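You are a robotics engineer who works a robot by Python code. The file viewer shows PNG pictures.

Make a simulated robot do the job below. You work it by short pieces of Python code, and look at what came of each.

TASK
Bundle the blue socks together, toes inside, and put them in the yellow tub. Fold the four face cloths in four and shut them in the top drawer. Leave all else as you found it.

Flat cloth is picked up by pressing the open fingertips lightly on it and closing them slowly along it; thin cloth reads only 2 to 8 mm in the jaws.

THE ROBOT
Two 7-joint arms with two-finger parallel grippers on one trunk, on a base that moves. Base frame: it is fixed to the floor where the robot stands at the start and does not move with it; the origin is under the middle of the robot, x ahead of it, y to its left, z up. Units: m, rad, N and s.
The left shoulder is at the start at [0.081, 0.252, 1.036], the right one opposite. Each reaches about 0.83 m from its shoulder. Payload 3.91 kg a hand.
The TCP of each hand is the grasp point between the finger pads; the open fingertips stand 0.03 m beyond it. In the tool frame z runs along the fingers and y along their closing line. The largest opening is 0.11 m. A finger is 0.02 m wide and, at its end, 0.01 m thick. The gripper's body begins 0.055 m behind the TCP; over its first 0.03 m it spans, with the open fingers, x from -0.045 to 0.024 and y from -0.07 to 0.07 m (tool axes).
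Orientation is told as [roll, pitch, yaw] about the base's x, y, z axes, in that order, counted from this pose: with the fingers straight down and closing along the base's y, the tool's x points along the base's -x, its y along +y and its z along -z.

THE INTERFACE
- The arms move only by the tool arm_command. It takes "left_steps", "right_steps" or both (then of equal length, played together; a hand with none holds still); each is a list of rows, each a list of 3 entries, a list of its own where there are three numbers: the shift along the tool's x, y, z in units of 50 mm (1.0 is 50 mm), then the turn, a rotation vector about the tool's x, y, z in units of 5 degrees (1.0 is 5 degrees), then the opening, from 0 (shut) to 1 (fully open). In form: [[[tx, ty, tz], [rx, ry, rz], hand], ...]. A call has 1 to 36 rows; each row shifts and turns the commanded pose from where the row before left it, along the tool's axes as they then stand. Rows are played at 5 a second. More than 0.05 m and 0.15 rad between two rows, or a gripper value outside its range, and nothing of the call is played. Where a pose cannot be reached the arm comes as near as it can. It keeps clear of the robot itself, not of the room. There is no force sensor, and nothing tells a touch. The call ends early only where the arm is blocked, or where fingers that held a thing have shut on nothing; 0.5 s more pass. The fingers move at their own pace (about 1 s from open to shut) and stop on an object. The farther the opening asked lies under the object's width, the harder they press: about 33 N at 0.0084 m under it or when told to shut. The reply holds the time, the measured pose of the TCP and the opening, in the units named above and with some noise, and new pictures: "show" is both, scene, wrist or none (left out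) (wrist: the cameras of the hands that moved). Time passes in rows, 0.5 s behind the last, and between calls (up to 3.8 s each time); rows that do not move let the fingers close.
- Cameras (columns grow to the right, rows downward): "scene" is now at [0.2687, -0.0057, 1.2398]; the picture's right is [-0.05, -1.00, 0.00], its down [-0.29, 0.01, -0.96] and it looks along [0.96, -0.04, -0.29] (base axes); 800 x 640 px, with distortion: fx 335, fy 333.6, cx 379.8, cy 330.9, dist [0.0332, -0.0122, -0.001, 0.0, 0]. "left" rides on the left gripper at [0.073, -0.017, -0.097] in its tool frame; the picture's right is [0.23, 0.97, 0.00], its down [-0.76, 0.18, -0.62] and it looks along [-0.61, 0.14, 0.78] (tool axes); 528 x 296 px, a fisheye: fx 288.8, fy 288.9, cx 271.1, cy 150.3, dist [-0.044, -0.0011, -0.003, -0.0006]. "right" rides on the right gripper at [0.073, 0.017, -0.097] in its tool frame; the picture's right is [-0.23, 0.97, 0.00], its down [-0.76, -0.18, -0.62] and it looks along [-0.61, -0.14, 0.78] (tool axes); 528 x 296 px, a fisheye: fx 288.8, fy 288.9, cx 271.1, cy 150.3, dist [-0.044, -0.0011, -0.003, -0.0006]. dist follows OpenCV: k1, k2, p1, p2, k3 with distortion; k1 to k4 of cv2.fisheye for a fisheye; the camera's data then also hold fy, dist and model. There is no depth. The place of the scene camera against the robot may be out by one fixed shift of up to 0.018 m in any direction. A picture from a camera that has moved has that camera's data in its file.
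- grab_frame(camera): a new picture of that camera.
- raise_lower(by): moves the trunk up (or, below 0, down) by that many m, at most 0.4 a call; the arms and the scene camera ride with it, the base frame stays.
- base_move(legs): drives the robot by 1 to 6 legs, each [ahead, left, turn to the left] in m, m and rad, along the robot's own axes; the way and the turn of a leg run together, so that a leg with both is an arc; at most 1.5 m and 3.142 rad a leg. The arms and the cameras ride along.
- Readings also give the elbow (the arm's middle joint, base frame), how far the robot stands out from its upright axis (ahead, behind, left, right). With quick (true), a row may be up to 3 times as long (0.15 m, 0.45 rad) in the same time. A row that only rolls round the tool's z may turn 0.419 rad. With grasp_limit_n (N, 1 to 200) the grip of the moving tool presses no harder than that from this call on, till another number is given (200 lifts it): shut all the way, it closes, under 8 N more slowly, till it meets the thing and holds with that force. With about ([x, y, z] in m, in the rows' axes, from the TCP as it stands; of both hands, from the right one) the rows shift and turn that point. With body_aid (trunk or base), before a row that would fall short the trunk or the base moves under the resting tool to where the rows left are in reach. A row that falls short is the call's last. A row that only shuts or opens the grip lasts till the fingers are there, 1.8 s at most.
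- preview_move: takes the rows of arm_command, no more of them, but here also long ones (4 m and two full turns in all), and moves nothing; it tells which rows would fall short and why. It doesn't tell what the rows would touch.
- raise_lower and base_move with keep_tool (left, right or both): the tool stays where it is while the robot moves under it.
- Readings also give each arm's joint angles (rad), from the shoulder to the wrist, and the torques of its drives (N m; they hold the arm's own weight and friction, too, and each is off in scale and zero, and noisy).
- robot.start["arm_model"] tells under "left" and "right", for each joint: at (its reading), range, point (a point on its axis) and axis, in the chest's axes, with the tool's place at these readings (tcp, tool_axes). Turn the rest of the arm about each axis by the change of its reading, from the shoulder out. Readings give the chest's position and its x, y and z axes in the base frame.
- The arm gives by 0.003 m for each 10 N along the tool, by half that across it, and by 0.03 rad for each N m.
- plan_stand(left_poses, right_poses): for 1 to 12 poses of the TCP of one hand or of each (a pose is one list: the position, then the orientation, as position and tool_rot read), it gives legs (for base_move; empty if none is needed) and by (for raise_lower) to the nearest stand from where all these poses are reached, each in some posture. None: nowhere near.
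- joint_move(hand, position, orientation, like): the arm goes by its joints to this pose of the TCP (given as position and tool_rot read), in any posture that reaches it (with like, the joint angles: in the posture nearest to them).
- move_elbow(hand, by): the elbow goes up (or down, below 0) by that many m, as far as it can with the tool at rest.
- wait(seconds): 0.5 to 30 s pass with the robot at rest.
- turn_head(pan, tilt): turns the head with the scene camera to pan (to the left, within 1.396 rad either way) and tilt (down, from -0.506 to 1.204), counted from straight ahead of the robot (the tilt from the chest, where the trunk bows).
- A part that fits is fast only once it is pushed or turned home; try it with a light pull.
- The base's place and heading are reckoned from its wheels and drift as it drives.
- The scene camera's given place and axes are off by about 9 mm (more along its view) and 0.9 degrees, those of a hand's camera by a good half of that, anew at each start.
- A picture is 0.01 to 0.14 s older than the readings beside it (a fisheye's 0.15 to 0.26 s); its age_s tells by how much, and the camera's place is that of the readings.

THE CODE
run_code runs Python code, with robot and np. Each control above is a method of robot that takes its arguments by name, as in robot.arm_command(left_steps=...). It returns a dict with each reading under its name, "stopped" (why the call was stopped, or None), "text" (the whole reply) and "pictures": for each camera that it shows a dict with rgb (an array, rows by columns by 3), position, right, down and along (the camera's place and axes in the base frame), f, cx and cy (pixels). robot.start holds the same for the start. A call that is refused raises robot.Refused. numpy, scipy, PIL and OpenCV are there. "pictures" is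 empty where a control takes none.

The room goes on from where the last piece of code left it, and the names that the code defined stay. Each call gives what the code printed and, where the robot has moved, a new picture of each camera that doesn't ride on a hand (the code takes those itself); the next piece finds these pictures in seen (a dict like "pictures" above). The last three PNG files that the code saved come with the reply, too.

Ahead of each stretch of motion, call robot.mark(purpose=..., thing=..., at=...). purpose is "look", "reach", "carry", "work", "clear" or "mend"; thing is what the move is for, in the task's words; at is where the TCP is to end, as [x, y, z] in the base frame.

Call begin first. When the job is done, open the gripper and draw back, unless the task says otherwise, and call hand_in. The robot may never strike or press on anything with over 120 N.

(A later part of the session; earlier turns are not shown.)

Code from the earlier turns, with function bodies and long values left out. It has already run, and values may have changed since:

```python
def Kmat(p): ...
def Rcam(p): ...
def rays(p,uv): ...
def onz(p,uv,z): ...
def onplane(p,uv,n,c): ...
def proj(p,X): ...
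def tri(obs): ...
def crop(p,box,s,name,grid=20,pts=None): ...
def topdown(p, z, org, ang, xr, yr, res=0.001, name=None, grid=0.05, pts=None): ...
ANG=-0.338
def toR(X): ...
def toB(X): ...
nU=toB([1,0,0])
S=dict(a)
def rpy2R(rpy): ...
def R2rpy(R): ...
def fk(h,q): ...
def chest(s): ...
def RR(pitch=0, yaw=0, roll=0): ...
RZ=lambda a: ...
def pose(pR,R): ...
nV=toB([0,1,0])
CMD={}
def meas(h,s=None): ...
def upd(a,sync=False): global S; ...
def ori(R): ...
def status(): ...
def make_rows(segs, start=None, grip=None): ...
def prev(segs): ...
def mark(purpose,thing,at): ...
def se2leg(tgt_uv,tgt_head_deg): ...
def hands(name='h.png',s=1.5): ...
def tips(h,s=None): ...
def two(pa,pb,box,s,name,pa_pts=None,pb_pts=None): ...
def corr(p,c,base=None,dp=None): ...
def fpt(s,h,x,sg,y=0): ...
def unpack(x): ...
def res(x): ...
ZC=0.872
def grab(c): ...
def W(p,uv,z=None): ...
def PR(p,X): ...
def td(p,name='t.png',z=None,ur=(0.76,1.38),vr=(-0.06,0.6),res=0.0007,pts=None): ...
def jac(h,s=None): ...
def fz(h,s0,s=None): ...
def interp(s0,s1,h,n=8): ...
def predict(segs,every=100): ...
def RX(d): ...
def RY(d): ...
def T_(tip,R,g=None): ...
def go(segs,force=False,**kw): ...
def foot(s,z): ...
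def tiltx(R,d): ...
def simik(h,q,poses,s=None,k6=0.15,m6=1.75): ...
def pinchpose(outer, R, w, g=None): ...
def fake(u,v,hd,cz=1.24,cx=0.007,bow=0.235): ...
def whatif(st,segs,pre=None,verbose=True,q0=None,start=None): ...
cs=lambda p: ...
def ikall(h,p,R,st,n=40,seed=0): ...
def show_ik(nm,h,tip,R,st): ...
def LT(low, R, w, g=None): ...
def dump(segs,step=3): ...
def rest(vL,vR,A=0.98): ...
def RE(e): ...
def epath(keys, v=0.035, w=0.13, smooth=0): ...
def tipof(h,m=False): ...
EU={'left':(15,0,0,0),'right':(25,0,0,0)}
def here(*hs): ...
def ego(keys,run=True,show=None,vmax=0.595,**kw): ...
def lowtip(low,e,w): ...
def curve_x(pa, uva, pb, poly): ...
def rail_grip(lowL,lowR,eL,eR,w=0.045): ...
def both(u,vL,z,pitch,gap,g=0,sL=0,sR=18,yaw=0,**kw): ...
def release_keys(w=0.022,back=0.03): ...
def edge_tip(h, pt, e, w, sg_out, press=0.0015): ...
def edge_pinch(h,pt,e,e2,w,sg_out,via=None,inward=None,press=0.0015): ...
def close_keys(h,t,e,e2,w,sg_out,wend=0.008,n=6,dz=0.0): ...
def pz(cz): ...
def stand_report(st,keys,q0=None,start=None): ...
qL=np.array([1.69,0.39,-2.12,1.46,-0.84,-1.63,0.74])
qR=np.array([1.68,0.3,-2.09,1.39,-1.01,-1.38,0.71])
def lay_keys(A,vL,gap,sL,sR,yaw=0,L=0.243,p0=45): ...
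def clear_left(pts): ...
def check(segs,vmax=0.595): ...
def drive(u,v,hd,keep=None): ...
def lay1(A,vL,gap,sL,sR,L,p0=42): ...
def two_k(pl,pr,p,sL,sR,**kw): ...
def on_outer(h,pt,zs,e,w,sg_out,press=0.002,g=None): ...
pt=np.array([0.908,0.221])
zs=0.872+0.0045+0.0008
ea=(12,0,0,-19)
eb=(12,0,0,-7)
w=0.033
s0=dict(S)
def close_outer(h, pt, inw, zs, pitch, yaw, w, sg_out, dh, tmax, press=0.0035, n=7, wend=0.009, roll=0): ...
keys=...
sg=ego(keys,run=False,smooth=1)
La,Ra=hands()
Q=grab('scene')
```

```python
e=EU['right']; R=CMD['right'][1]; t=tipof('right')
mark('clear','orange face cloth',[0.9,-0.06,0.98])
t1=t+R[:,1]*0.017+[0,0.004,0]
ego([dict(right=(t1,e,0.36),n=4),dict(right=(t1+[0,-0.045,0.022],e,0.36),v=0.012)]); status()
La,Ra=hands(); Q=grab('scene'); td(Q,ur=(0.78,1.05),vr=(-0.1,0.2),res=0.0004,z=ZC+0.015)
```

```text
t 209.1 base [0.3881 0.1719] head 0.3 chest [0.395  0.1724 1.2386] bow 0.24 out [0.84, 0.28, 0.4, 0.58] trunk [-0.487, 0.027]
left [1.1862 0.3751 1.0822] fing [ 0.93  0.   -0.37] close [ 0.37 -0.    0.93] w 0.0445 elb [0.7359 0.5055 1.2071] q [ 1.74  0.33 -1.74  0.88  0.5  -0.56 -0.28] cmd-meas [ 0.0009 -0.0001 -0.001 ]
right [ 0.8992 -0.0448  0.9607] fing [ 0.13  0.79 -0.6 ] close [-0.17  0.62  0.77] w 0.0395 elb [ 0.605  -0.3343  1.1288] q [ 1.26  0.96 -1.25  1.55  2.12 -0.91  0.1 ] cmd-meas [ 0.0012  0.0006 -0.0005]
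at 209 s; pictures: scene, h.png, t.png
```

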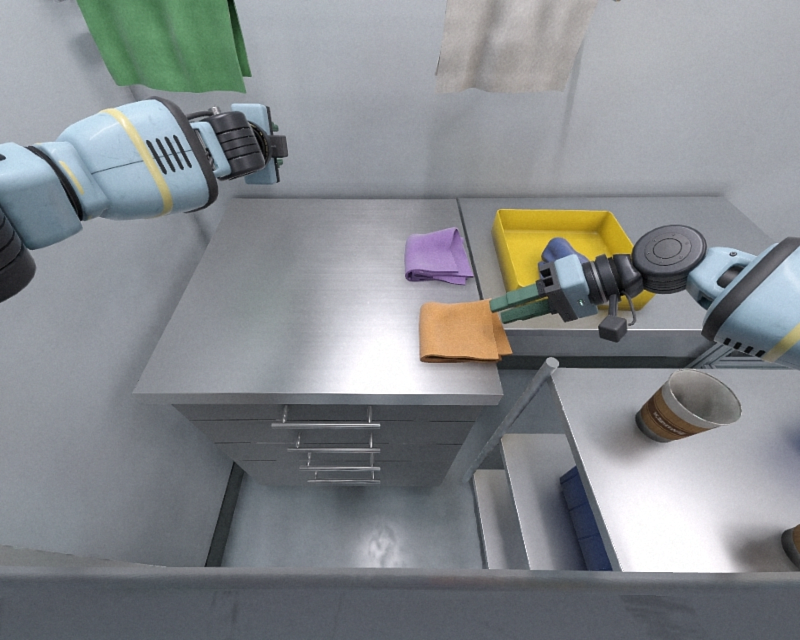

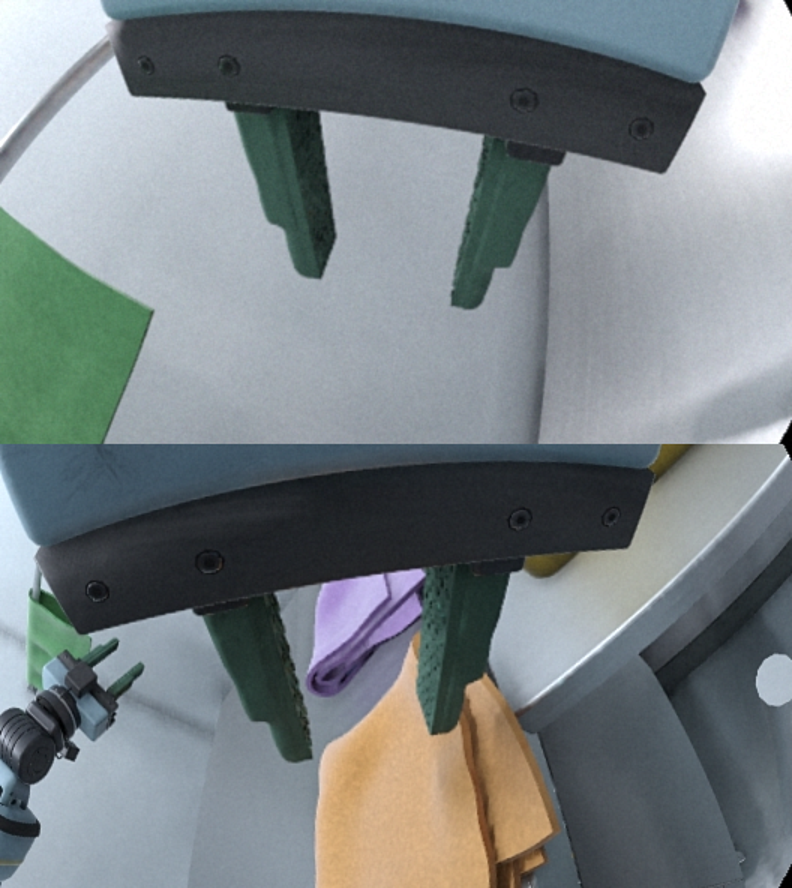

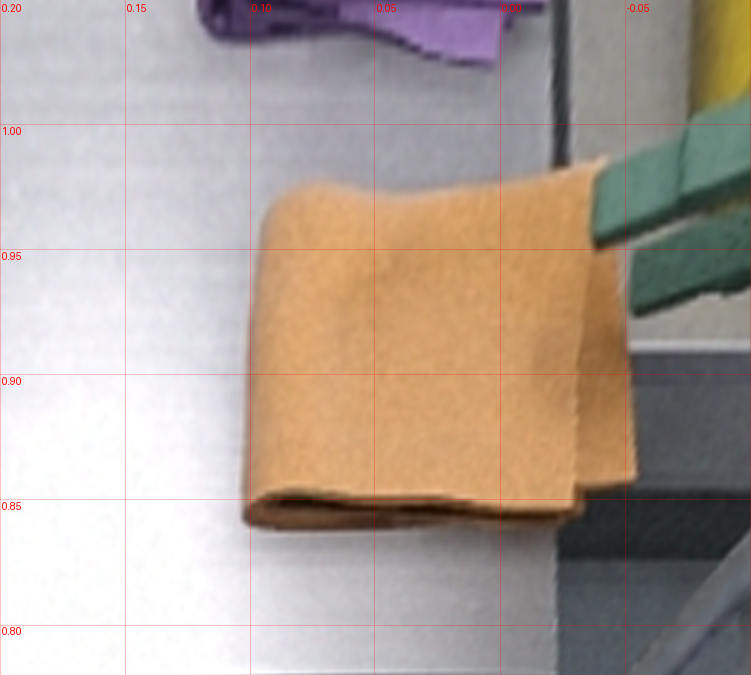

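```python
def ride(tip,e,st):
    # pose now that becomes (tip,e) once the base stands at st
    b=S['robot x, y, heading']; b0=toR(b[:2]); h0=np.degrees(b[2]-ANG); dh=h0-st[2]
    p=RZ(np.radians(dh))@(np.array(tip,float)-[st[0],st[1],0])+[b0[0],b0[1],0]
    return p,(e[0],e[1]+dh,e[2],e[3])
G=(0.53,0.192,15)
eLg=(122,0,-90,18); eRg=(122,0,90,33)
pL,eL_=ride([1.195,0.59,1.135],eLg,G); pR,eR_=ride([1.185,0.41,1.135],eRg,G); print(pL,pR)
keys=[dict(left=([1.19,0.385,1.09],(90,-7,-90,8),0.41),right=([0.99,0.03,1.05],(60,-5,40,38),0.41)),dict(left=(pL,eL_,0.41),right=(pR,eR_,0.41))]
sg=ego(keys,run=False,smooth=1); dump(sg,4); prev(sg); print(check(sg,0.6))
o=stand_report(G,[dict(left=([1.195,0.59,1.135],eLg,0),right=([1.185,0.41,1.135],eRg,0)),both(1.258,0.608,1.16,122,0.172,sL=18,sR=33)],q0=dict(left=qL,right=qR))
print([round(float(clear_left(x[1])),3) for x in o['left']])
```

```text
[1.1322 0.3887 1.135 ] [1.077  0.2171 1.135 ]
left 0 tcp [1.185 0.376 1.082] elb [0.735 0.51  1.203] wr [1.006 0.375 1.147] [ 1.73  0.34 -1.72  0.91  0.41 -0.57 -0.22] 0.000
left 4 tcp [1.175 0.379 1.085] elb [0.727 0.528 1.186] wr [0.99  0.377 1.127] [ 1.67  0.4  -1.65  1.01  0.08 -0.62 -0.  ] 0.000
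left 8 tcp [1.166 0.382 1.088] elb [0.72  0.539 1.167] wr [0.977 0.38  1.106] [ 1.6   0.43 -1.59  1.08 -0.21 -0.66  0.17] 0.000
left 12 tcp [1.156 0.385 1.092] elb [0.713 0.545 1.148] wr [0.966 0.381 1.085] [ 1.53  0.45 -1.54  1.12 -0.47 -0.73  0.34] 0.000
left 16 tcp [1.14  0.385 1.1  ] elb [0.706 0.549 1.132] wr [0.954 0.379 1.063] [ 1.47  0.47 -1.51  1.16 -0.72 -0.83  0.52] 0.000
left 20 tcp [1.125 0.386 1.109] elb [0.702 0.548 1.12 ] wr [0.946 0.375 1.044] [ 1.43  0.46 -1.5   1.16 -0.91 -0.95  0.67] 0.000
left 24 tcp [1.11  0.386 1.118] elb [0.701 0.541 1.111] wr [0.943 0.37  1.028] [ 1.4   0.44 -1.5   1.14 -1.06 -1.08  0.81] 0.000
left 25 tcp [1.106 0.386 1.12 ] elb [0.701 0.539 1.109] wr [0.943 0.368 1.024] [ 1.39  0.44 -1.49  1.13 -1.09 -1.11  0.85] 0.000
right 0 tcp [ 0.906 -0.04   0.969] elb [ 0.605 -0.335  1.132] wr [ 0.872 -0.187  1.085] [ 1.27  0.96 -1.25  1.59  2.06 -0.85  0.06] 0.000
right 4 tcp [ 0.928 -0.021  1.005] elb [ 0.607 -0.339  1.144] wr [ 0.853 -0.155  1.116] [ 1.33  0.98 -1.27  1.74  1.75 -0.64 -0.01] 0.000
right 8 tcp [ 0.951 -0.001  1.038] elb [ 0.615 -0.334  1.152] wr [ 0.837 -0.12   1.133] [ 1.38  0.96 -1.32  1.84  1.21 -0.49  0.13] 0.000
right 12 tcp [0.973 0.027 1.066] elb [ 0.629 -0.312  1.124] wr [ 0.826 -0.075  1.131] [ 1.29  0.86 -1.21  1.89  0.53 -0.54  0.28] 0.000
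right 16 tcp [0.995 0.083 1.084] elb [ 0.651 -0.257  1.076] wr [ 0.828 -0.006  1.105] [ 1.17  0.65 -1.13  1.83 -0.07 -0.61  0.23] 0.000
right 20 tcp [1.019 0.138 1.1  ] elb [ 0.667 -0.187  1.042] wr [0.847 0.062 1.074] [ 1.12  0.41 -1.1   1.64 -0.64 -0.6   0.14] 0.000
right 24 tcp [1.045 0.193 1.117] elb [ 0.685 -0.111  1.039] wr [0.883 0.126 1.044] [ 1.14  0.18 -1.11  1.31 -1.3  -0.62  0.24] 0.000
right 25 tcp [1.052 0.207 1.122] elb [ 0.692 -0.092  1.047] wr [0.895 0.141 1.037] [ 1.18  0.12 -1.15  1.19 -1.45 -0.67  0.28] 0.000
26 rows: every row is in reach
True
(0.53, 0.192, 15) left elb [0.796 0.558 1.168] vmax 0.604 zmin 1.168 wr [1.08  0.54  1.049] q [ 1.64  0.19 -2.04  0.64 -0.73 -1.08  1.21] err 0.000/0.000
(0.53, 0.192, 15) right elb [0.918 0.095 1.174] vmax 0.095 zmin 1.174 wr [1.102 0.316 1.062] q [ 1.66 -0.1  -2.07  0.64 -0.89 -0.92  0.86] err 0.000/0.000
[0.021, 0.029, 0.04]
at 209 s; pictures: scene
```

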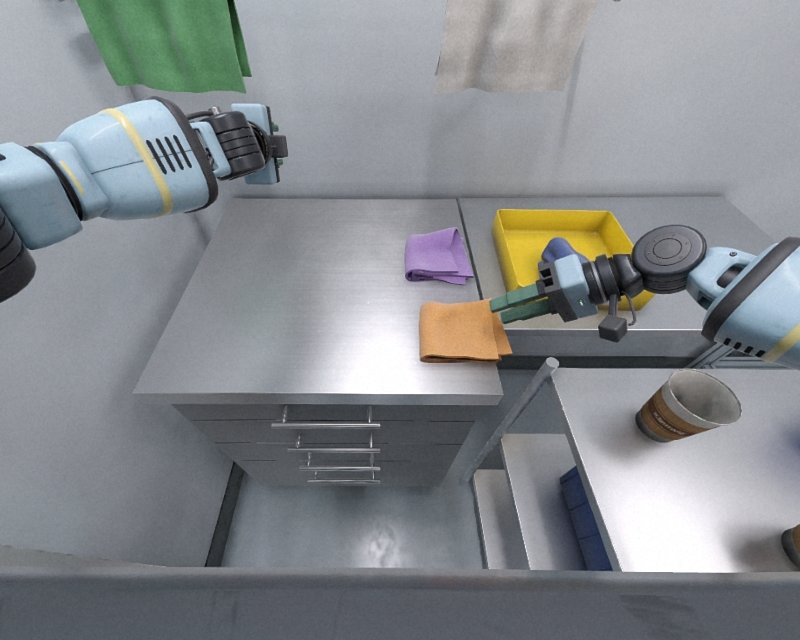

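```python
def ride_check(q,st,n=8):
    b=S['robot x, y, heading']; b0=np.r_[toR(b[:2]),np.degrees(b[2]-ANG)]; out=[]
    for f in np.linspace(0,1,n+1):
        s=fake(*(b0+(np.array(st[:3])-b0)*f)); c,Rc=chest(s); pts=toR(c+fk('left',q)[2]@Rc.T); out.append(round(float(clear_left(pts)),3))
    return out,pts[3]
pL,eL_=ride([1.23,0.572,1.108],eLg,G); pR,eR_=ride([1.195,0.405,1.125],eRg,G)
keys=[dict(left=([1.2,0.37,1.08],(90,-7,-90,8),0.41),right=([0.99,0.03,1.06],(60,-5,40,38),0.41)),dict(left=(pL,eL_,0.41),right=(pR,eR_,0.41))]
sg=ego(keys,run=False,smooth=1); predict(sg); prev(sg)
rows,traj=make_rows(sg); o=simik('left',S['left_joint angles'],traj['left'][1:]); print(ride_check(o[-1][0],G))
```

```text
left 26 rows; elbow end [0.7161 0.4766 1.1029] vmax 0.522 zmin 1.103 wrist [0.9726 0.3416 0.9972] q [ 1.4   0.24 -1.55  0.8  -1.14 -1.09  1.01] err 0.0000
right 26 rows; elbow end [ 0.6913 -0.0899  1.0451] vmax -0.090 zmin 1.031 wrist [0.9037 0.1333 1.0272] q [ 1.17  0.12 -1.13  1.14 -1.52 -0.65  0.36] err 0.0001
26 rows: every row is in reach
([0.046, 0.043, 0.041, 0.038, 0.037, 0.036, 0.036, 0.036, 0.034], array([0.7713, 0.5677, 1.1059]))
at 209 s; pictures: scene
```

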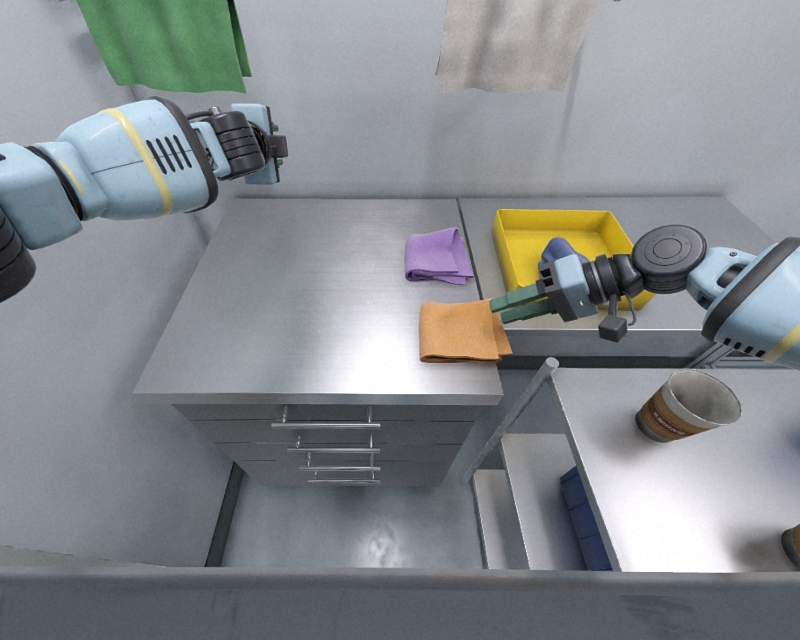

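```python
mark('reach','green face cloth',[1.23,0.6,1.14])
ego(keys,smooth=1,vmax=0.6); status()
cl,el=ride_check(np.array(S['left_joint angles']),G); print(cl,el); assert min(cl)>0.022
drive(*G); status()
La,Ra=hands(); Q=grab('scene')
```

```text
t 215.0 base [0.3881 0.1719] head 0.3 chest [0.3946 0.1723 1.239 ] bow 0.24 out [0.79, 0.28, 0.37, 0.34] trunk [-0.487, 0.027]
left [1.1341 0.3593 1.0934] fing [0.86 0.09 0.51] close [-0.51  0.13  0.85] w 0.0445 elb [0.7157 0.4785 1.1038] q [ 1.4   0.25 -1.56  0.81 -1.13 -1.09  1.  ] cmd-meas [ 0.0016  0.0003 -0.0005]
right [1.0594 0.1994 1.1118] fing [0.83 0.35 0.44] close [ 0.51 -0.13 -0.85] w 0.0455 elb [ 0.6925 -0.0915  1.048 ] q [ 1.18  0.12 -1.16  1.14 -1.5  -0.67  0.36] cmd-meas [ 0.0012 -0.     -0.0001]
[0.045, 0.042, 0.04, 0.038, 0.036, 0.036, 0.036, 0.035, 0.033] [0.7704 0.5697 1.1058]
t 217.0 base [0.5299 0.187 ] head 15.3 chest [0.5348 0.1933 1.239 ] bow 0.24 out [0.79, 0.28, 0.37, 0.35] trunk [-0.487, 0.027]
left [1.2012 0.565  1.094 ] fing [0.8  0.31 0.5 ] close [-0.53 -0.    0.85] w 0.0445 elb [0.7669 0.5715 1.1039] q [ 1.4   0.25 -1.56  0.81 -1.13 -1.09  1.  ] cmd-meas [0. 0. 0.]
right [1.1702 0.3905 1.1129] fing [0.71 0.55 0.44] close [ 0.53  0.01 -0.85] w 0.0455 elb [0.8907 0.0143 1.0479] q [ 1.18  0.12 -1.15  1.15 -1.5  -0.66  0.36] cmd-meas [0. 0. 0.]
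at 217 s; pictures: scene, h.png
```

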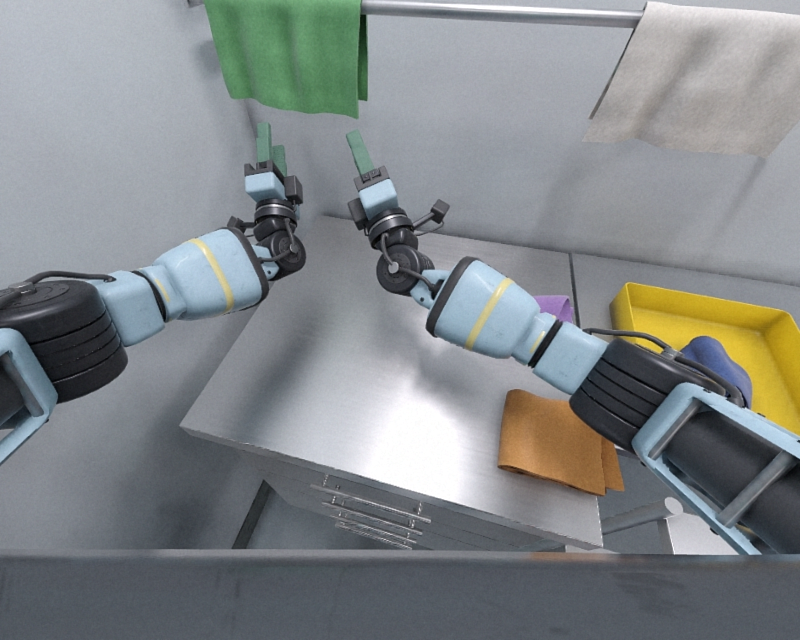

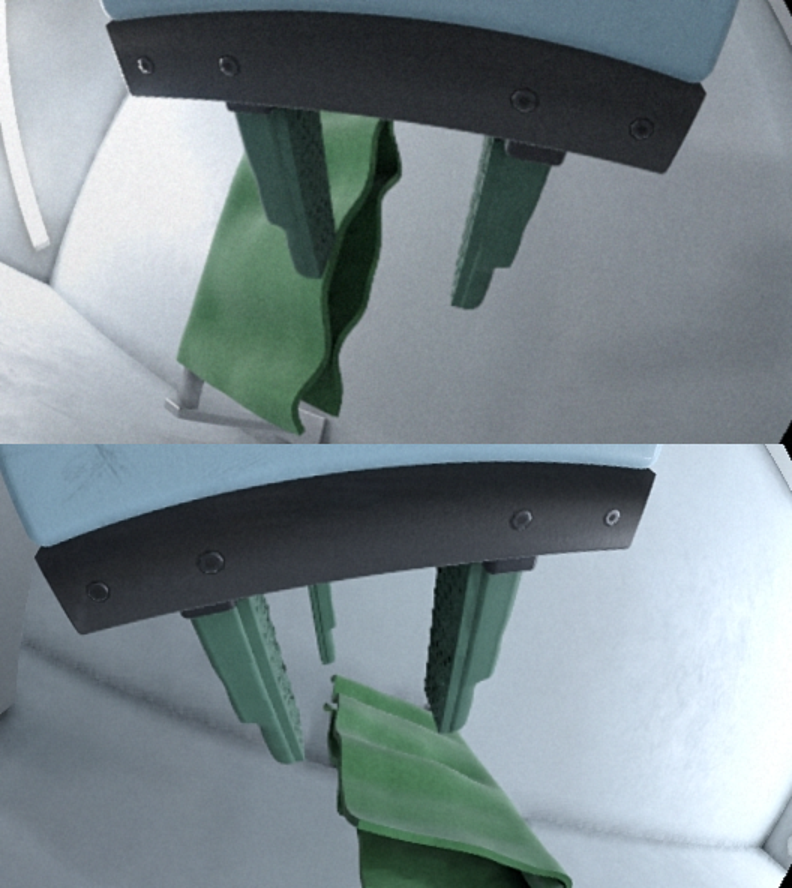

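```python
crop(La,(240,0,420,230),4,'a.png'); crop(Ra,(220,0,360,160),5,'b.png'); crop(Q,(200,60,390,180),6,'c.png',grid=10,pts=np.vstack([proj(Q,tips('left')),proj(Q,tips('right'))]))
print(W(Q,[(180,425),(602,546),(570,253)],ZC))
```

```text
[[ 0.7839  0.5677  0.872 ]
 [ 0.7895 -0.0242  0.872 ]
 [ 1.365  -0.0232  0.872 ]]
at 217 s; pictures: a.png, b.png, c.png
```

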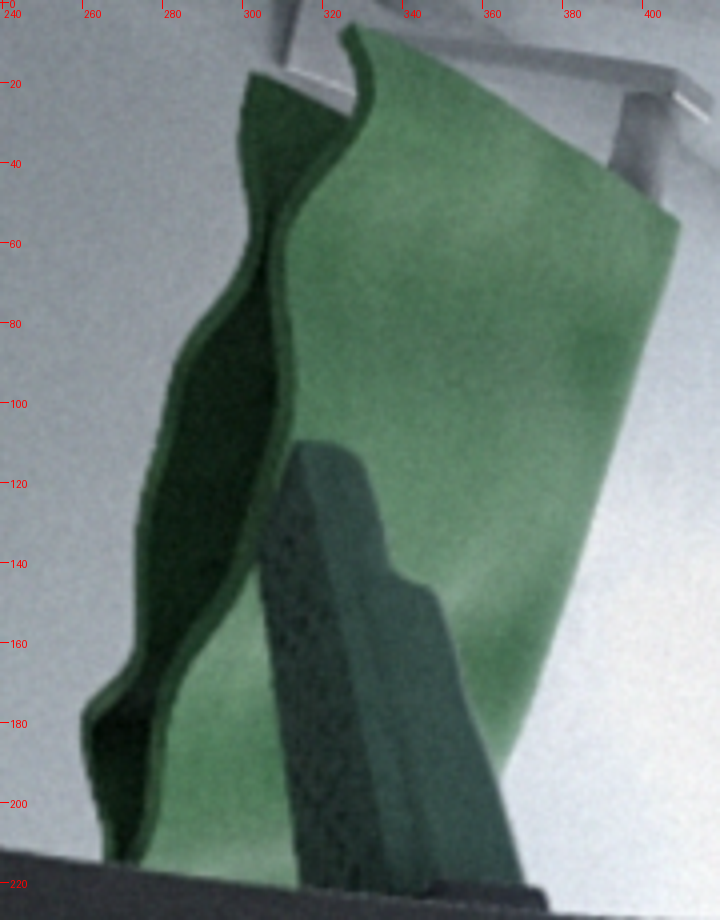

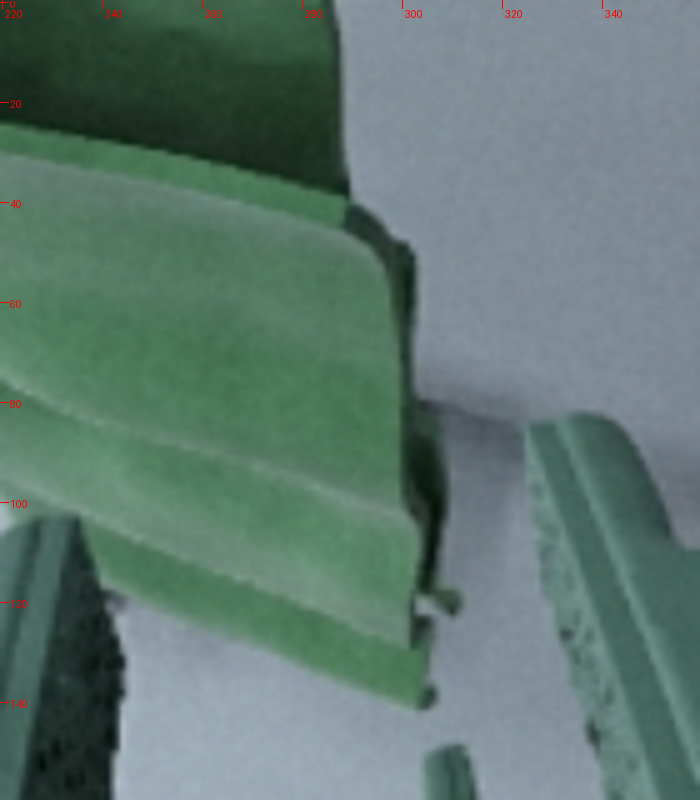

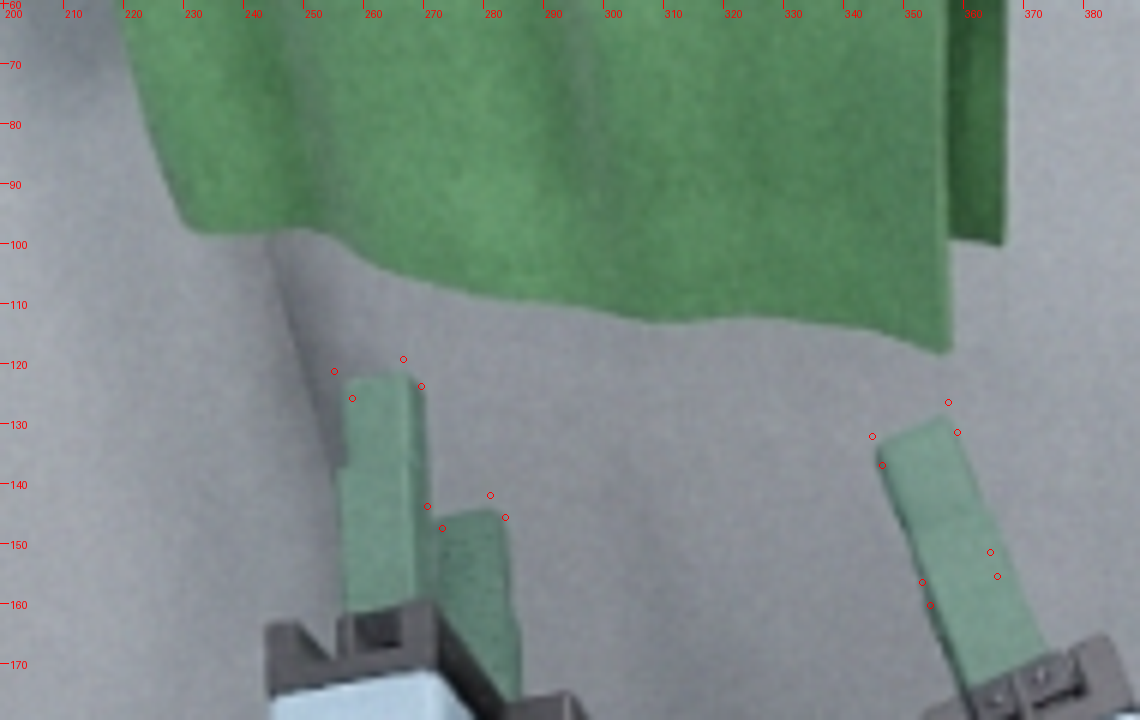

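```python
X,e=tri([(La,(326.5,7)),(Q,(231,97.5)),(Ra,(305,140))]); print('BL',toR(X),e)
X,e=tri([(Q,(357,118)),(Ra,(289,42.5))]); print('BR',toR(X),e)
polyL=[(326.5,7),(331,18),(329,30),(322,40),(313,52),(309,64),(309,80),(311,95),(309,110),(305,130),(298,146),(286,162),(279,180),(277,205)]
for uv in[(233,98.5),(238,98.5),(243,98),(248,97.5),(254,98.5),(259,102),(266,105.5),(280,109),(310,113)]: print(uv,*curve_x(Q,uv,La,polyL))
polyR=[(289,42.5),(295,47),(298,55),(300,70),(301,90),(303,103)]
for uv in[(354,117.5),(349,115.7),(343,114),(336,113),(325,112)]: print(uv,*curve_x(Q,uv,Ra,polyR))
for z in(1.158,1.166): print('back',z,toR(onz(La,[(303,18),(301,40),(303,60),(296,72),(284,92)],z)).round(3).tolist())
print(toR(onplane(Ra,[(287,2)],nV,0.41)))
```

```text
BL [1.2462 0.6445 1.1546] [0.0017, 0.0041, 0.005]
BR [1.2389 0.4189 1.1456] [0.0008, 0.0008]
(233, 98.5) [1.2386 0.6365 1.1519] 0.0
(238, 98.5) [1.2394 0.6275 1.1525] 0.4
(243, 98) [1.2437 0.6206 1.1526] 0.1
(248, 97.5) [1.2479 0.6136 1.1527] 0.3
(254, 98.5) [1.2484 0.603  1.152 ] 0.2
(259, 102) [1.2418 0.591  1.1502] 0.1
(266, 105.5) [1.2356 0.5755 1.1487] 0.4
(280, 109) [1.2349 0.5507 1.1463] 0.4
(310, 113) [1.2399 0.5004 1.1438] 4.0
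(354, 117.5) [1.2416 0.4255 1.1442] 0.2
(349, 115.7) [1.2442 0.4347 1.1449] 0.1
(343, 114) [1.2461 0.4455 1.1457] 0.2
(336, 113) [1.2456 0.4572 1.1461] 0.2
(325, 112) [1.2437 0.4754 1.1464] 0.2
back 1.158 [[1.272, 0.637, 1.158], [1.269, 0.62, 1.158], [1.262, 0.606, 1.158], [1.267, 0.596, 1.158], [1.275, 0.579, 1.158]]
back 1.166 [[1.282, 0.639, 1.166], [1.278, 0.621, 1.166], [1.271, 0.606, 1.166], [1.275, 0.595, 1.166], [1.284, 0.577, 1.166]]
[[1.2668 0.41   1.1579]]
at 217 s; pictures: none, as the robot has not moved
```

```python
lowL=[1.261,0.621,1.164]; lowR=[1.261,0.452,1.158]
prev([dict(left=LT(lowL,RE(eLg),0.004),right=LT(lowR,RE(eRg),0.004))])
La0,Ra0=rail_grip(lowL,lowR,eLg,eRg,w=0.042); status()
La,Ra=hands()
```

```text
3 rows: every row is in reach
t 220.9 base [0.5301 0.1871] head 15.3 chest [0.5355 0.1934 1.2388] bow 0.24 out [0.82, 0.28, 0.35, 0.32] trunk [-0.487, 0.027]
left [1.2361 0.6117 1.15  ] fing [0.8  0.31 0.51] close [-0.53 -0.    0.85] w 0.0037 elb [0.7859 0.557  1.1369] q [ 1.51  0.19 -1.54  0.55 -1.18 -0.92  1.17] cmd-meas [-0.0004  0.      0.0006]
right [1.239  0.4363 1.1466] fing [0.71 0.55 0.44] close [ 0.53 -0.   -0.85] w 0.003 elb [0.8925 0.1175 1.1281] q [ 1.45 -0.17 -1.29  0.46 -1.7  -0.67  0.87] cmd-meas [-0.0004 -0.0006 -0.0002]
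at 221 s; pictures: scene, a.png, h.png
```

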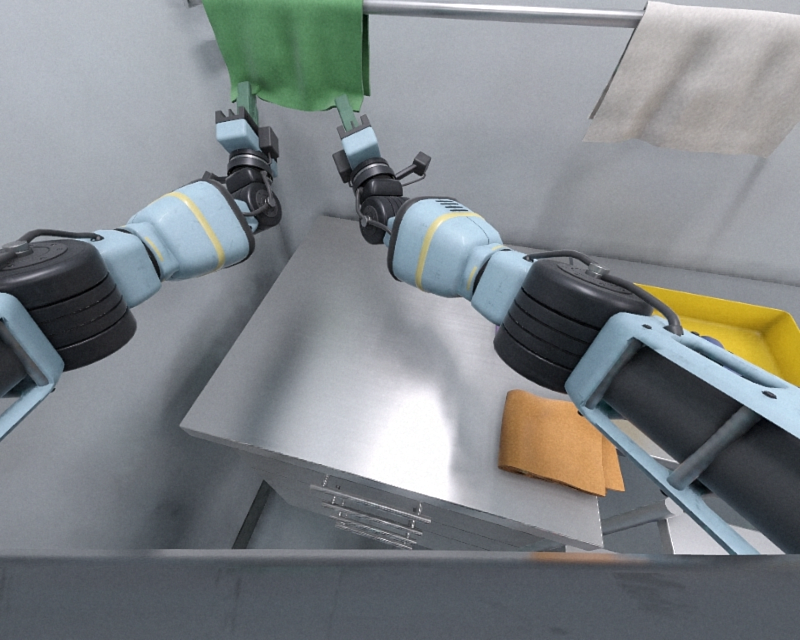

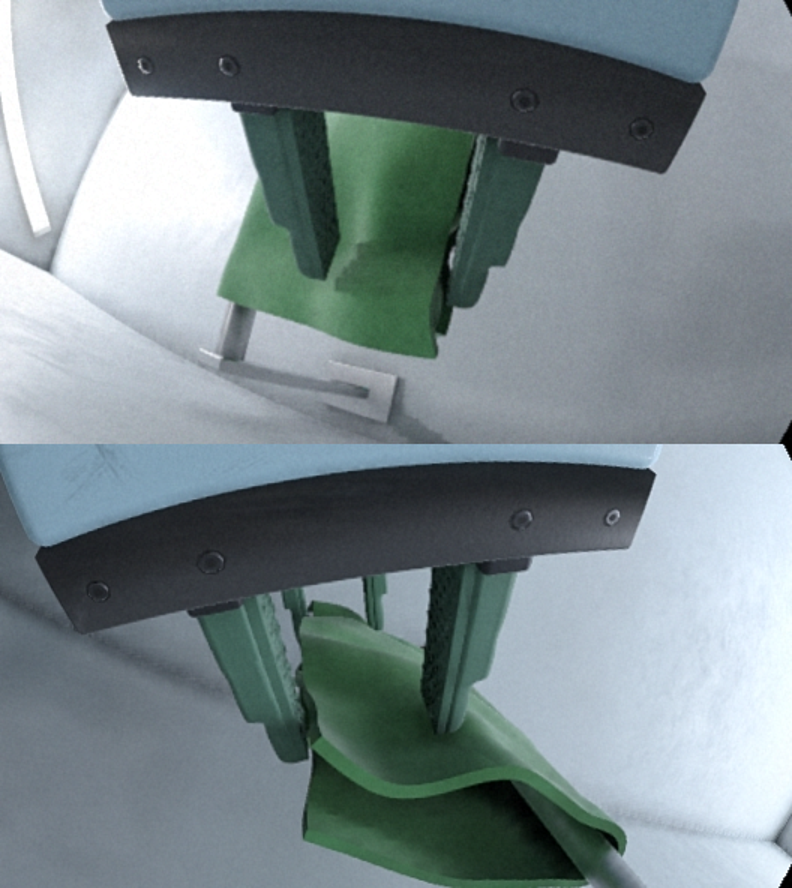

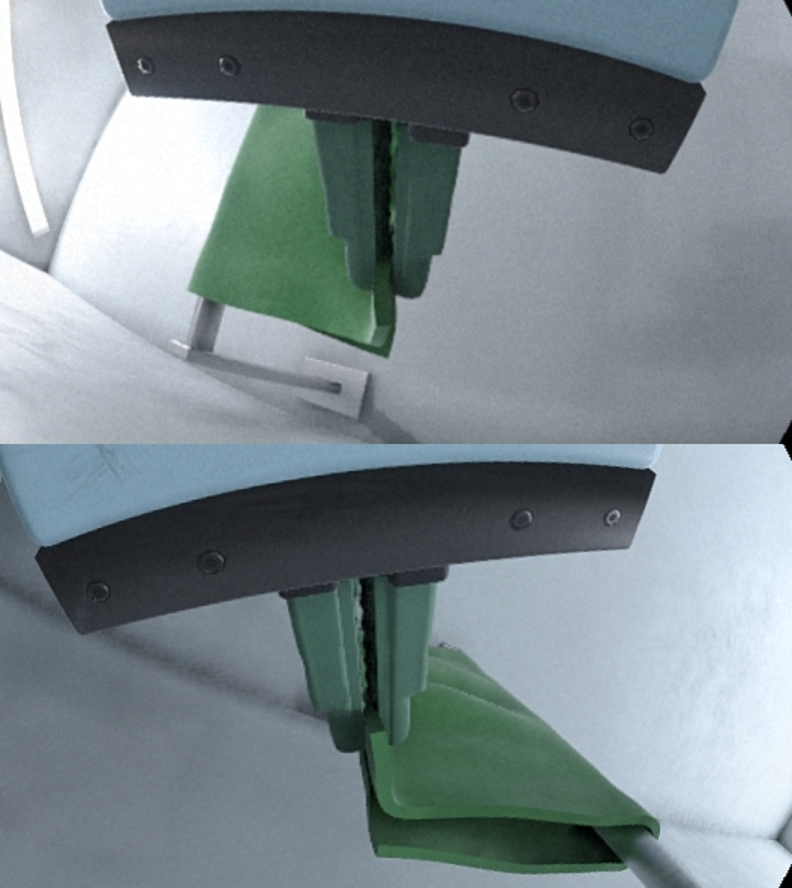

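```python
def eval_keys(keys,smooth=1,step=None):
    sg=ego(keys,run=False,smooth=smooth); rows,traj=make_rows(sg)
    if 'left' in traj:
        o=simik('left',S['left_joint angles'],traj['left'][1:]); print('clear',[int(round(1000*clear_left(x[1]))) for x in o])
    if step: dump(sg,step)
    else: predict(sg)
    return sg
gap=0.171; sL,sR=18,30
kp=[both(1.225,0.50,1.205,108,gap,sL=sL,sR=33,v=0.022),both(1.14,0.40,1.22,85,gap+0.003,sL=sL,sR=sR,v=0.022),both(1.05,0.36,1.2,60,gap+0.006,sL=sL,sR=sR,v=0.022),both(1.04,0.368,1.15,42,gap+0.008,sL=sL,sR=sR,v=0.02)]
kl=lay1(1.05,0.37,gap+0.008,sL,sR,0.243)[1:]+[both(1.105,0.37,0.955,38,gap+0.008,sL=sL,sR=sR),both(1.06,0.37,0.89,38,gap+0.008,sL=sL,sR=sR)]
sg=eval_keys(kp+kl,step=4); prev(ego(kp,run=False,smooth=1));
```

```text
clear [29, 24, 21, 20, 19, 19, 19, 18, 17, 17, 17, 19, 21, 23, 24, 26, 28, 30, 32, 33, 32, 32, 31, 30, 30, 31, 33, 36, 38, 39, 39, 39, 39, 39, 39, 39, 39, 39, 37, 35]
left 0 tcp [1.23  0.594 1.157] elb [0.777 0.579 1.138] wr [1.074 0.536 1.067] [ 1.51  0.26 -1.5   0.76 -1.09 -0.92  0.98] 0.000
left 4 tcp [1.209 0.525 1.183] elb [0.766 0.603 1.143] wr [1.041 0.467 1.115] [ 1.51  0.34 -1.42  1.17 -0.77 -0.97  0.47] 0.000
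left 8 tcp [1.173 0.462 1.204] elb [0.766 0.609 1.156] wr [0.996 0.403 1.168] [ 1.55  0.36 -1.39  1.48 -0.43 -1.14  0.08] 0.000
left 12 tcp [1.124 0.405 1.219] elb [0.776 0.601 1.175] wr [0.943 0.346 1.224] [ 1.61  0.32 -1.35  1.71 -0.11 -1.41 -0.19] 0.000
left 16 tcp [1.059 0.367 1.218] elb [0.786 0.586 1.193] wr [0.889 0.308 1.28 ] [ 1.66  0.27 -1.27  1.88  0.23 -1.74 -0.37] 0.000
left 20 tcp [1.022 0.356 1.186] elb [0.793 0.575 1.21 ] wr [0.888 0.297 1.307] [ 1.71  0.23 -1.24  1.86  0.63 -1.91 -0.41] 0.000
left 24 tcp [1.037 0.361 1.134] elb [0.792 0.581 1.224] wr [0.916 0.302 1.269] [ 1.76  0.25 -1.42  1.77  0.76 -1.77 -0.35] 0.000
left 28 tcp [1.082 0.361 1.086] elb [0.799 0.56  1.206] wr [0.967 0.302 1.226] [ 1.72  0.19 -1.48  1.55  0.73 -1.62 -0.42] 0.000
left 32 tcp [1.129 0.361 1.038] elb [0.808 0.526 1.187] wr [1.021 0.302 1.183] [ 1.66  0.08 -1.51  1.26  0.72 -1.46 -0.52] 0.000
left 36 tcp [1.088 0.361 0.976] elb [0.794 0.548 1.152] wr [0.977 0.302 1.119] [ 1.56  0.16 -1.58  1.44  0.61 -1.47 -0.37] 0.000
left 39 tcp [1.042 0.361 0.912] elb [0.776 0.562 1.116] wr [0.931 0.302 1.055] [ 1.45  0.21 -1.67  1.56  0.49 -1.47 -0.23] 0.000
right 0 tcp [1.233 0.418 1.154] elb [0.906 0.073 1.106] wr [1.095 0.315 1.074] [ 1.38 -0.03 -1.17  0.76 -1.57 -0.59  0.61] 0.000
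right 4 tcp [1.212 0.348 1.183] elb [ 0.91  -0.018  1.069] wr [1.064 0.244 1.123] [ 1.24  0.23 -0.98  1.33 -0.9  -0.49 -0.12] 0.000
right 8 tcp [1.176 0.284 1.204] elb [ 0.919 -0.099  1.094] wr [1.018 0.182 1.172] [ 1.29  0.48 -1.05  1.73 -0.36 -0.74 -0.37] 0.000
right 12 tcp [1.126 0.226 1.219] elb [ 0.914 -0.157  1.12 ] wr [0.963 0.129 1.224] [ 1.33  0.67 -1.03  2.05  0.03 -1.03 -0.43] 0.000
right 16 tcp [1.062 0.185 1.217] elb [ 0.908 -0.19   1.144] wr [0.907 0.09  1.273] [ 1.38  0.78 -0.94  2.29  0.45 -1.32 -0.38] 0.000
right 20 tcp [1.024 0.172 1.184] elb [ 0.906 -0.195  1.149] wr [0.902 0.077 1.294] [ 1.38  0.79 -0.86  2.32  0.83 -1.48 -0.28] 0.000
right 24 tcp [1.038 0.176 1.132] elb [ 0.897 -0.198  1.127] wr [0.929 0.081 1.255] [ 1.29  0.79 -0.89  2.24  0.83 -1.39 -0.3 ] 0.000
right 28 tcp [1.083 0.176 1.084] elb [ 0.891 -0.197  1.11 ] wr [0.979 0.081 1.212] [ 1.23  0.78 -0.92  2.06  0.82 -1.24 -0.41] 0.000
right 32 tcp [1.13  0.176 1.036] elb [ 0.891 -0.185  1.097] wr [1.032 0.081 1.168] [ 1.2   0.74 -0.95  1.84  0.85 -1.1  -0.54] 0.000
right 36 tcp [1.09  0.176 0.974] elb [ 0.865 -0.199  1.067] wr [0.989 0.081 1.104] [ 1.04  0.77 -0.99  1.95  0.66 -1.02 -0.43] 0.000
right 39 tcp [1.044 0.176 0.91 ] elb [ 0.834 -0.208  1.036] wr [0.943 0.081 1.04 ] [ 0.87  0.77 -1.03  2.    0.45 -0.96 -0.33] 0.000
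22 rows: every row is in reach
at 222 s; pictures: scene
```

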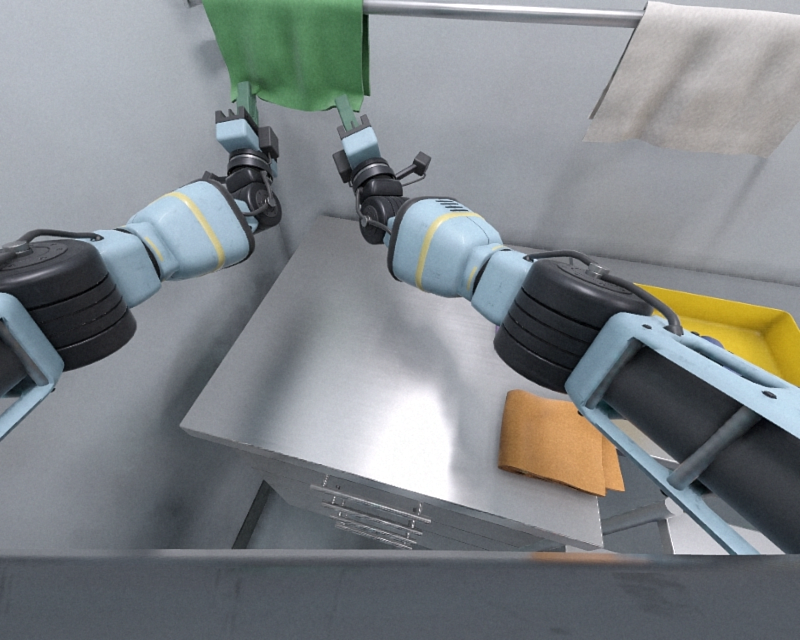

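```python
sL,sR=18,26
kp=[both(1.238,0.48,1.205,110,gap,sL=sL,sR=33,v=0.022),both(1.16,0.375,1.22,86,gap+0.003,sL=sL,sR=29,v=0.022),both(1.06,0.34,1.2,60,gap+0.006,sL=sL,sR=sR,v=0.022),both(1.04,0.366,1.15,42,gap+0.008,sL=sL,sR=sR,v=0.02)]
eval_keys(kp)
mark('carry','green face cloth',[1.02,0.36,1.17])
ego(kp,smooth=1,vmax=0.6); status()
La,Ra=hands()
```

```text
clear [31, 28, 26, 26, 27, 28, 29, 28, 27, 27, 28, 30, 33, 35, 36, 36, 38, 39, 39, 39, 37, 34]
left 22 rows; elbow end [0.795  0.5697 1.2035] vmax 0.586 zmin 1.138 wrist [0.9    0.2981 1.3055] q [ 1.69  0.21 -1.22  1.81  0.69 -1.94 -0.45] err 0.0000
right 22 rows; elbow end [ 0.9142 -0.1888  1.166 ] vmax 0.071 zmin 1.071 wrist [0.9077 0.0905 1.297 ] q [ 1.47  0.78 -0.96  2.28  0.91 -1.53 -0.2 ] err 0.0001
t 226.5 base [0.5301 0.1871] head 15.3 chest [0.5356 0.1937 1.2389] bow 0.24 out [0.55, 0.28, 0.36, 0.55] trunk [-0.487, 0.027]
left [1.021  0.3569 1.1711] fing [ 0.64  0.3  -0.71] close [ 0.74 -0.    0.67] w 0.0035 elb [0.7948 0.571  1.204 ] q [ 1.69  0.22 -1.22  1.82  0.69 -1.93 -0.45] cmd-meas [-0.0001 -0.0001  0.0001]
right [1.0226 0.1746 1.1702] fing [ 0.6   0.44 -0.67] close [-0.74 -0.   -0.67] w 0.0027 elb [ 0.9139 -0.1906  1.171 ] q [ 1.49  0.79 -0.98  2.27  0.92 -1.51 -0.19] cmd-meas [-0.0006 -0.0007 -0.0002]
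at 227 s; pictures: scene, h.png
```

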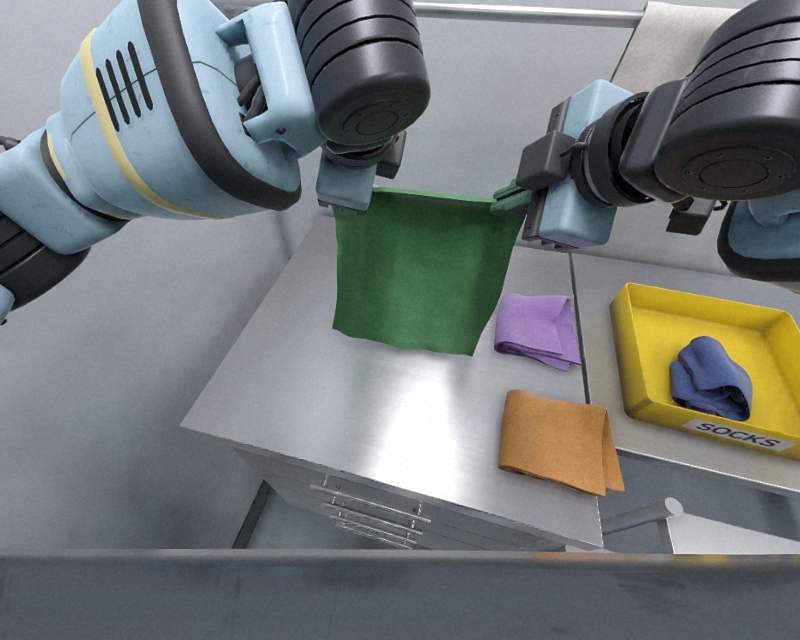

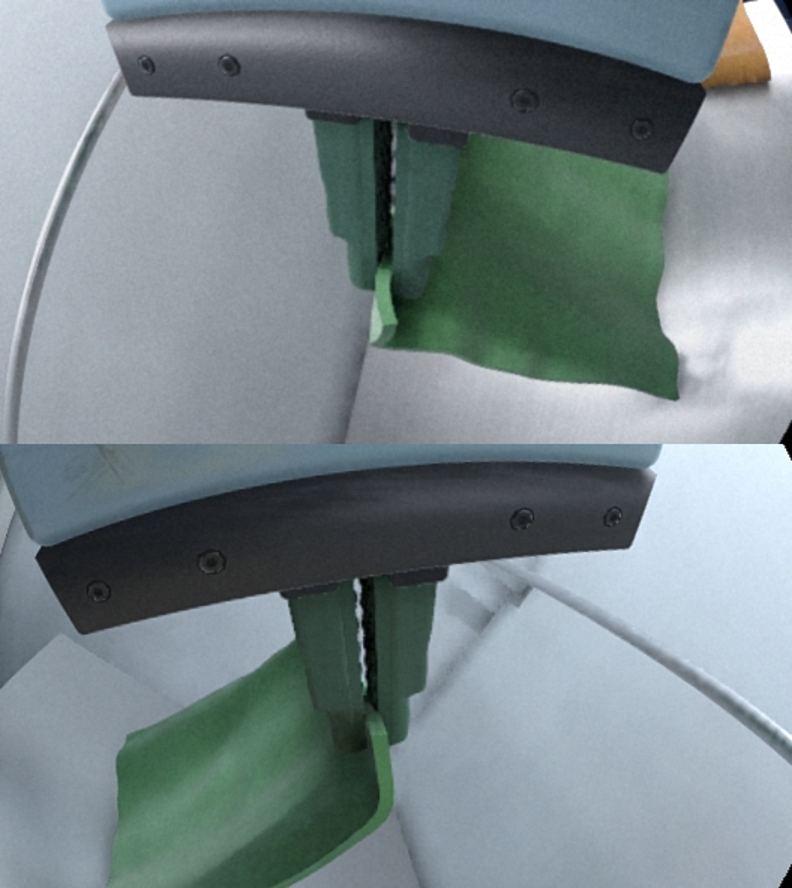

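```python
Q=grab('scene'); La,Ra=hands(); crop(Q,(300,170,560,380),4,'a.png')
```

```text
at 231 s; pictures: h.png, a.png
```

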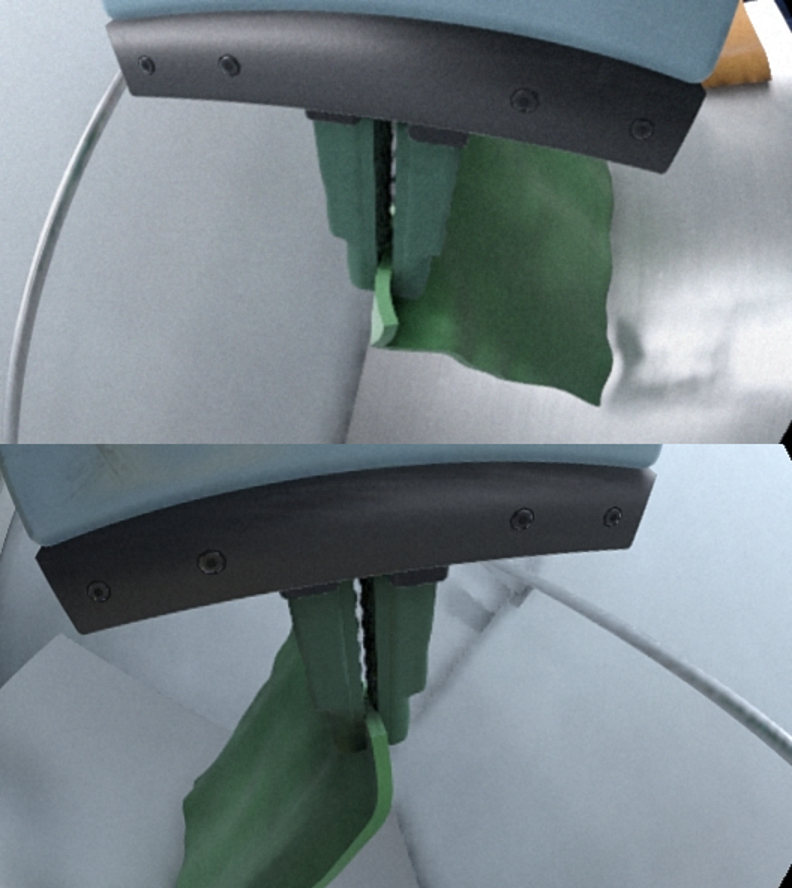

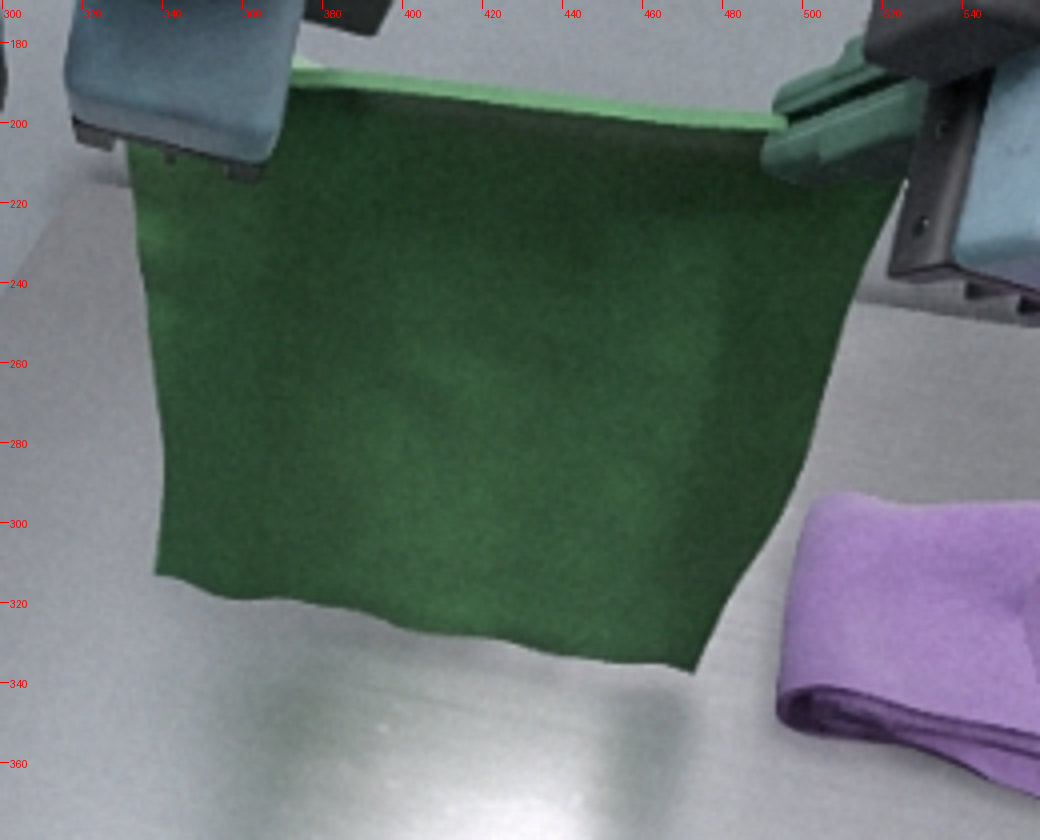

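```python
X,e=tri([(Q,(338,313)),(La,(527-599/1.5,295-406/1.5))]); print(toR(X),e, toR(onplane(Q,[(338,313),(473,337)],nU,1.05)))
g2=gap+0.006
mark('work','fold the green face cloth',[1.04,0.36,0.91])
ego([both(1.054,0.368,1.118,42,g2,sL=sL,sR=sR,v=0.012),both(1.16,0.368,1.005,36,g2,sL=sL,sR=sR,v=0.018)],smooth=1,vmax=0.6); status()
La,Ra=hands(); Q=grab('scene'); td(Q,ur=(0.95,1.3),vr=(0.08,0.5),res=0.0005)
```

```text
[1.0362 0.4047 0.9014] [0.0001, 0.0001] [[1.05   0.4114 0.8841]
 [1.05   0.1625 0.8974]]
t 234.3 base [0.5301 0.1871] head 15.3 chest [0.5347 0.1935 1.2393] bow 0.24 out [0.66, 0.28, 0.31, 0.53] trunk [-0.487, 0.027]
left [1.1428 0.3594 1.0279] fing [ 0.56  0.31 -0.77] close [ 0.81 -0.    0.59] w 0.0035 elb [0.8074 0.5074 1.1651] q [ 1.58  0.03 -1.4   1.15  0.62 -1.46 -0.62] cmd-meas [ 0.0004 -0.0007  0.0002]
right [1.1445 0.1785 1.027 ] fing [ 0.53  0.44 -0.73] close [-0.81 -0.   -0.59] w 0.0027 elb [ 0.9046 -0.1762  1.1189] q [ 1.31  0.73 -1.1   1.77  0.85 -1.09 -0.47] cmd-meas [-0.0003 -0.0007 -0.0002]
at 235 s; pictures: scene, h.png, t.png
```

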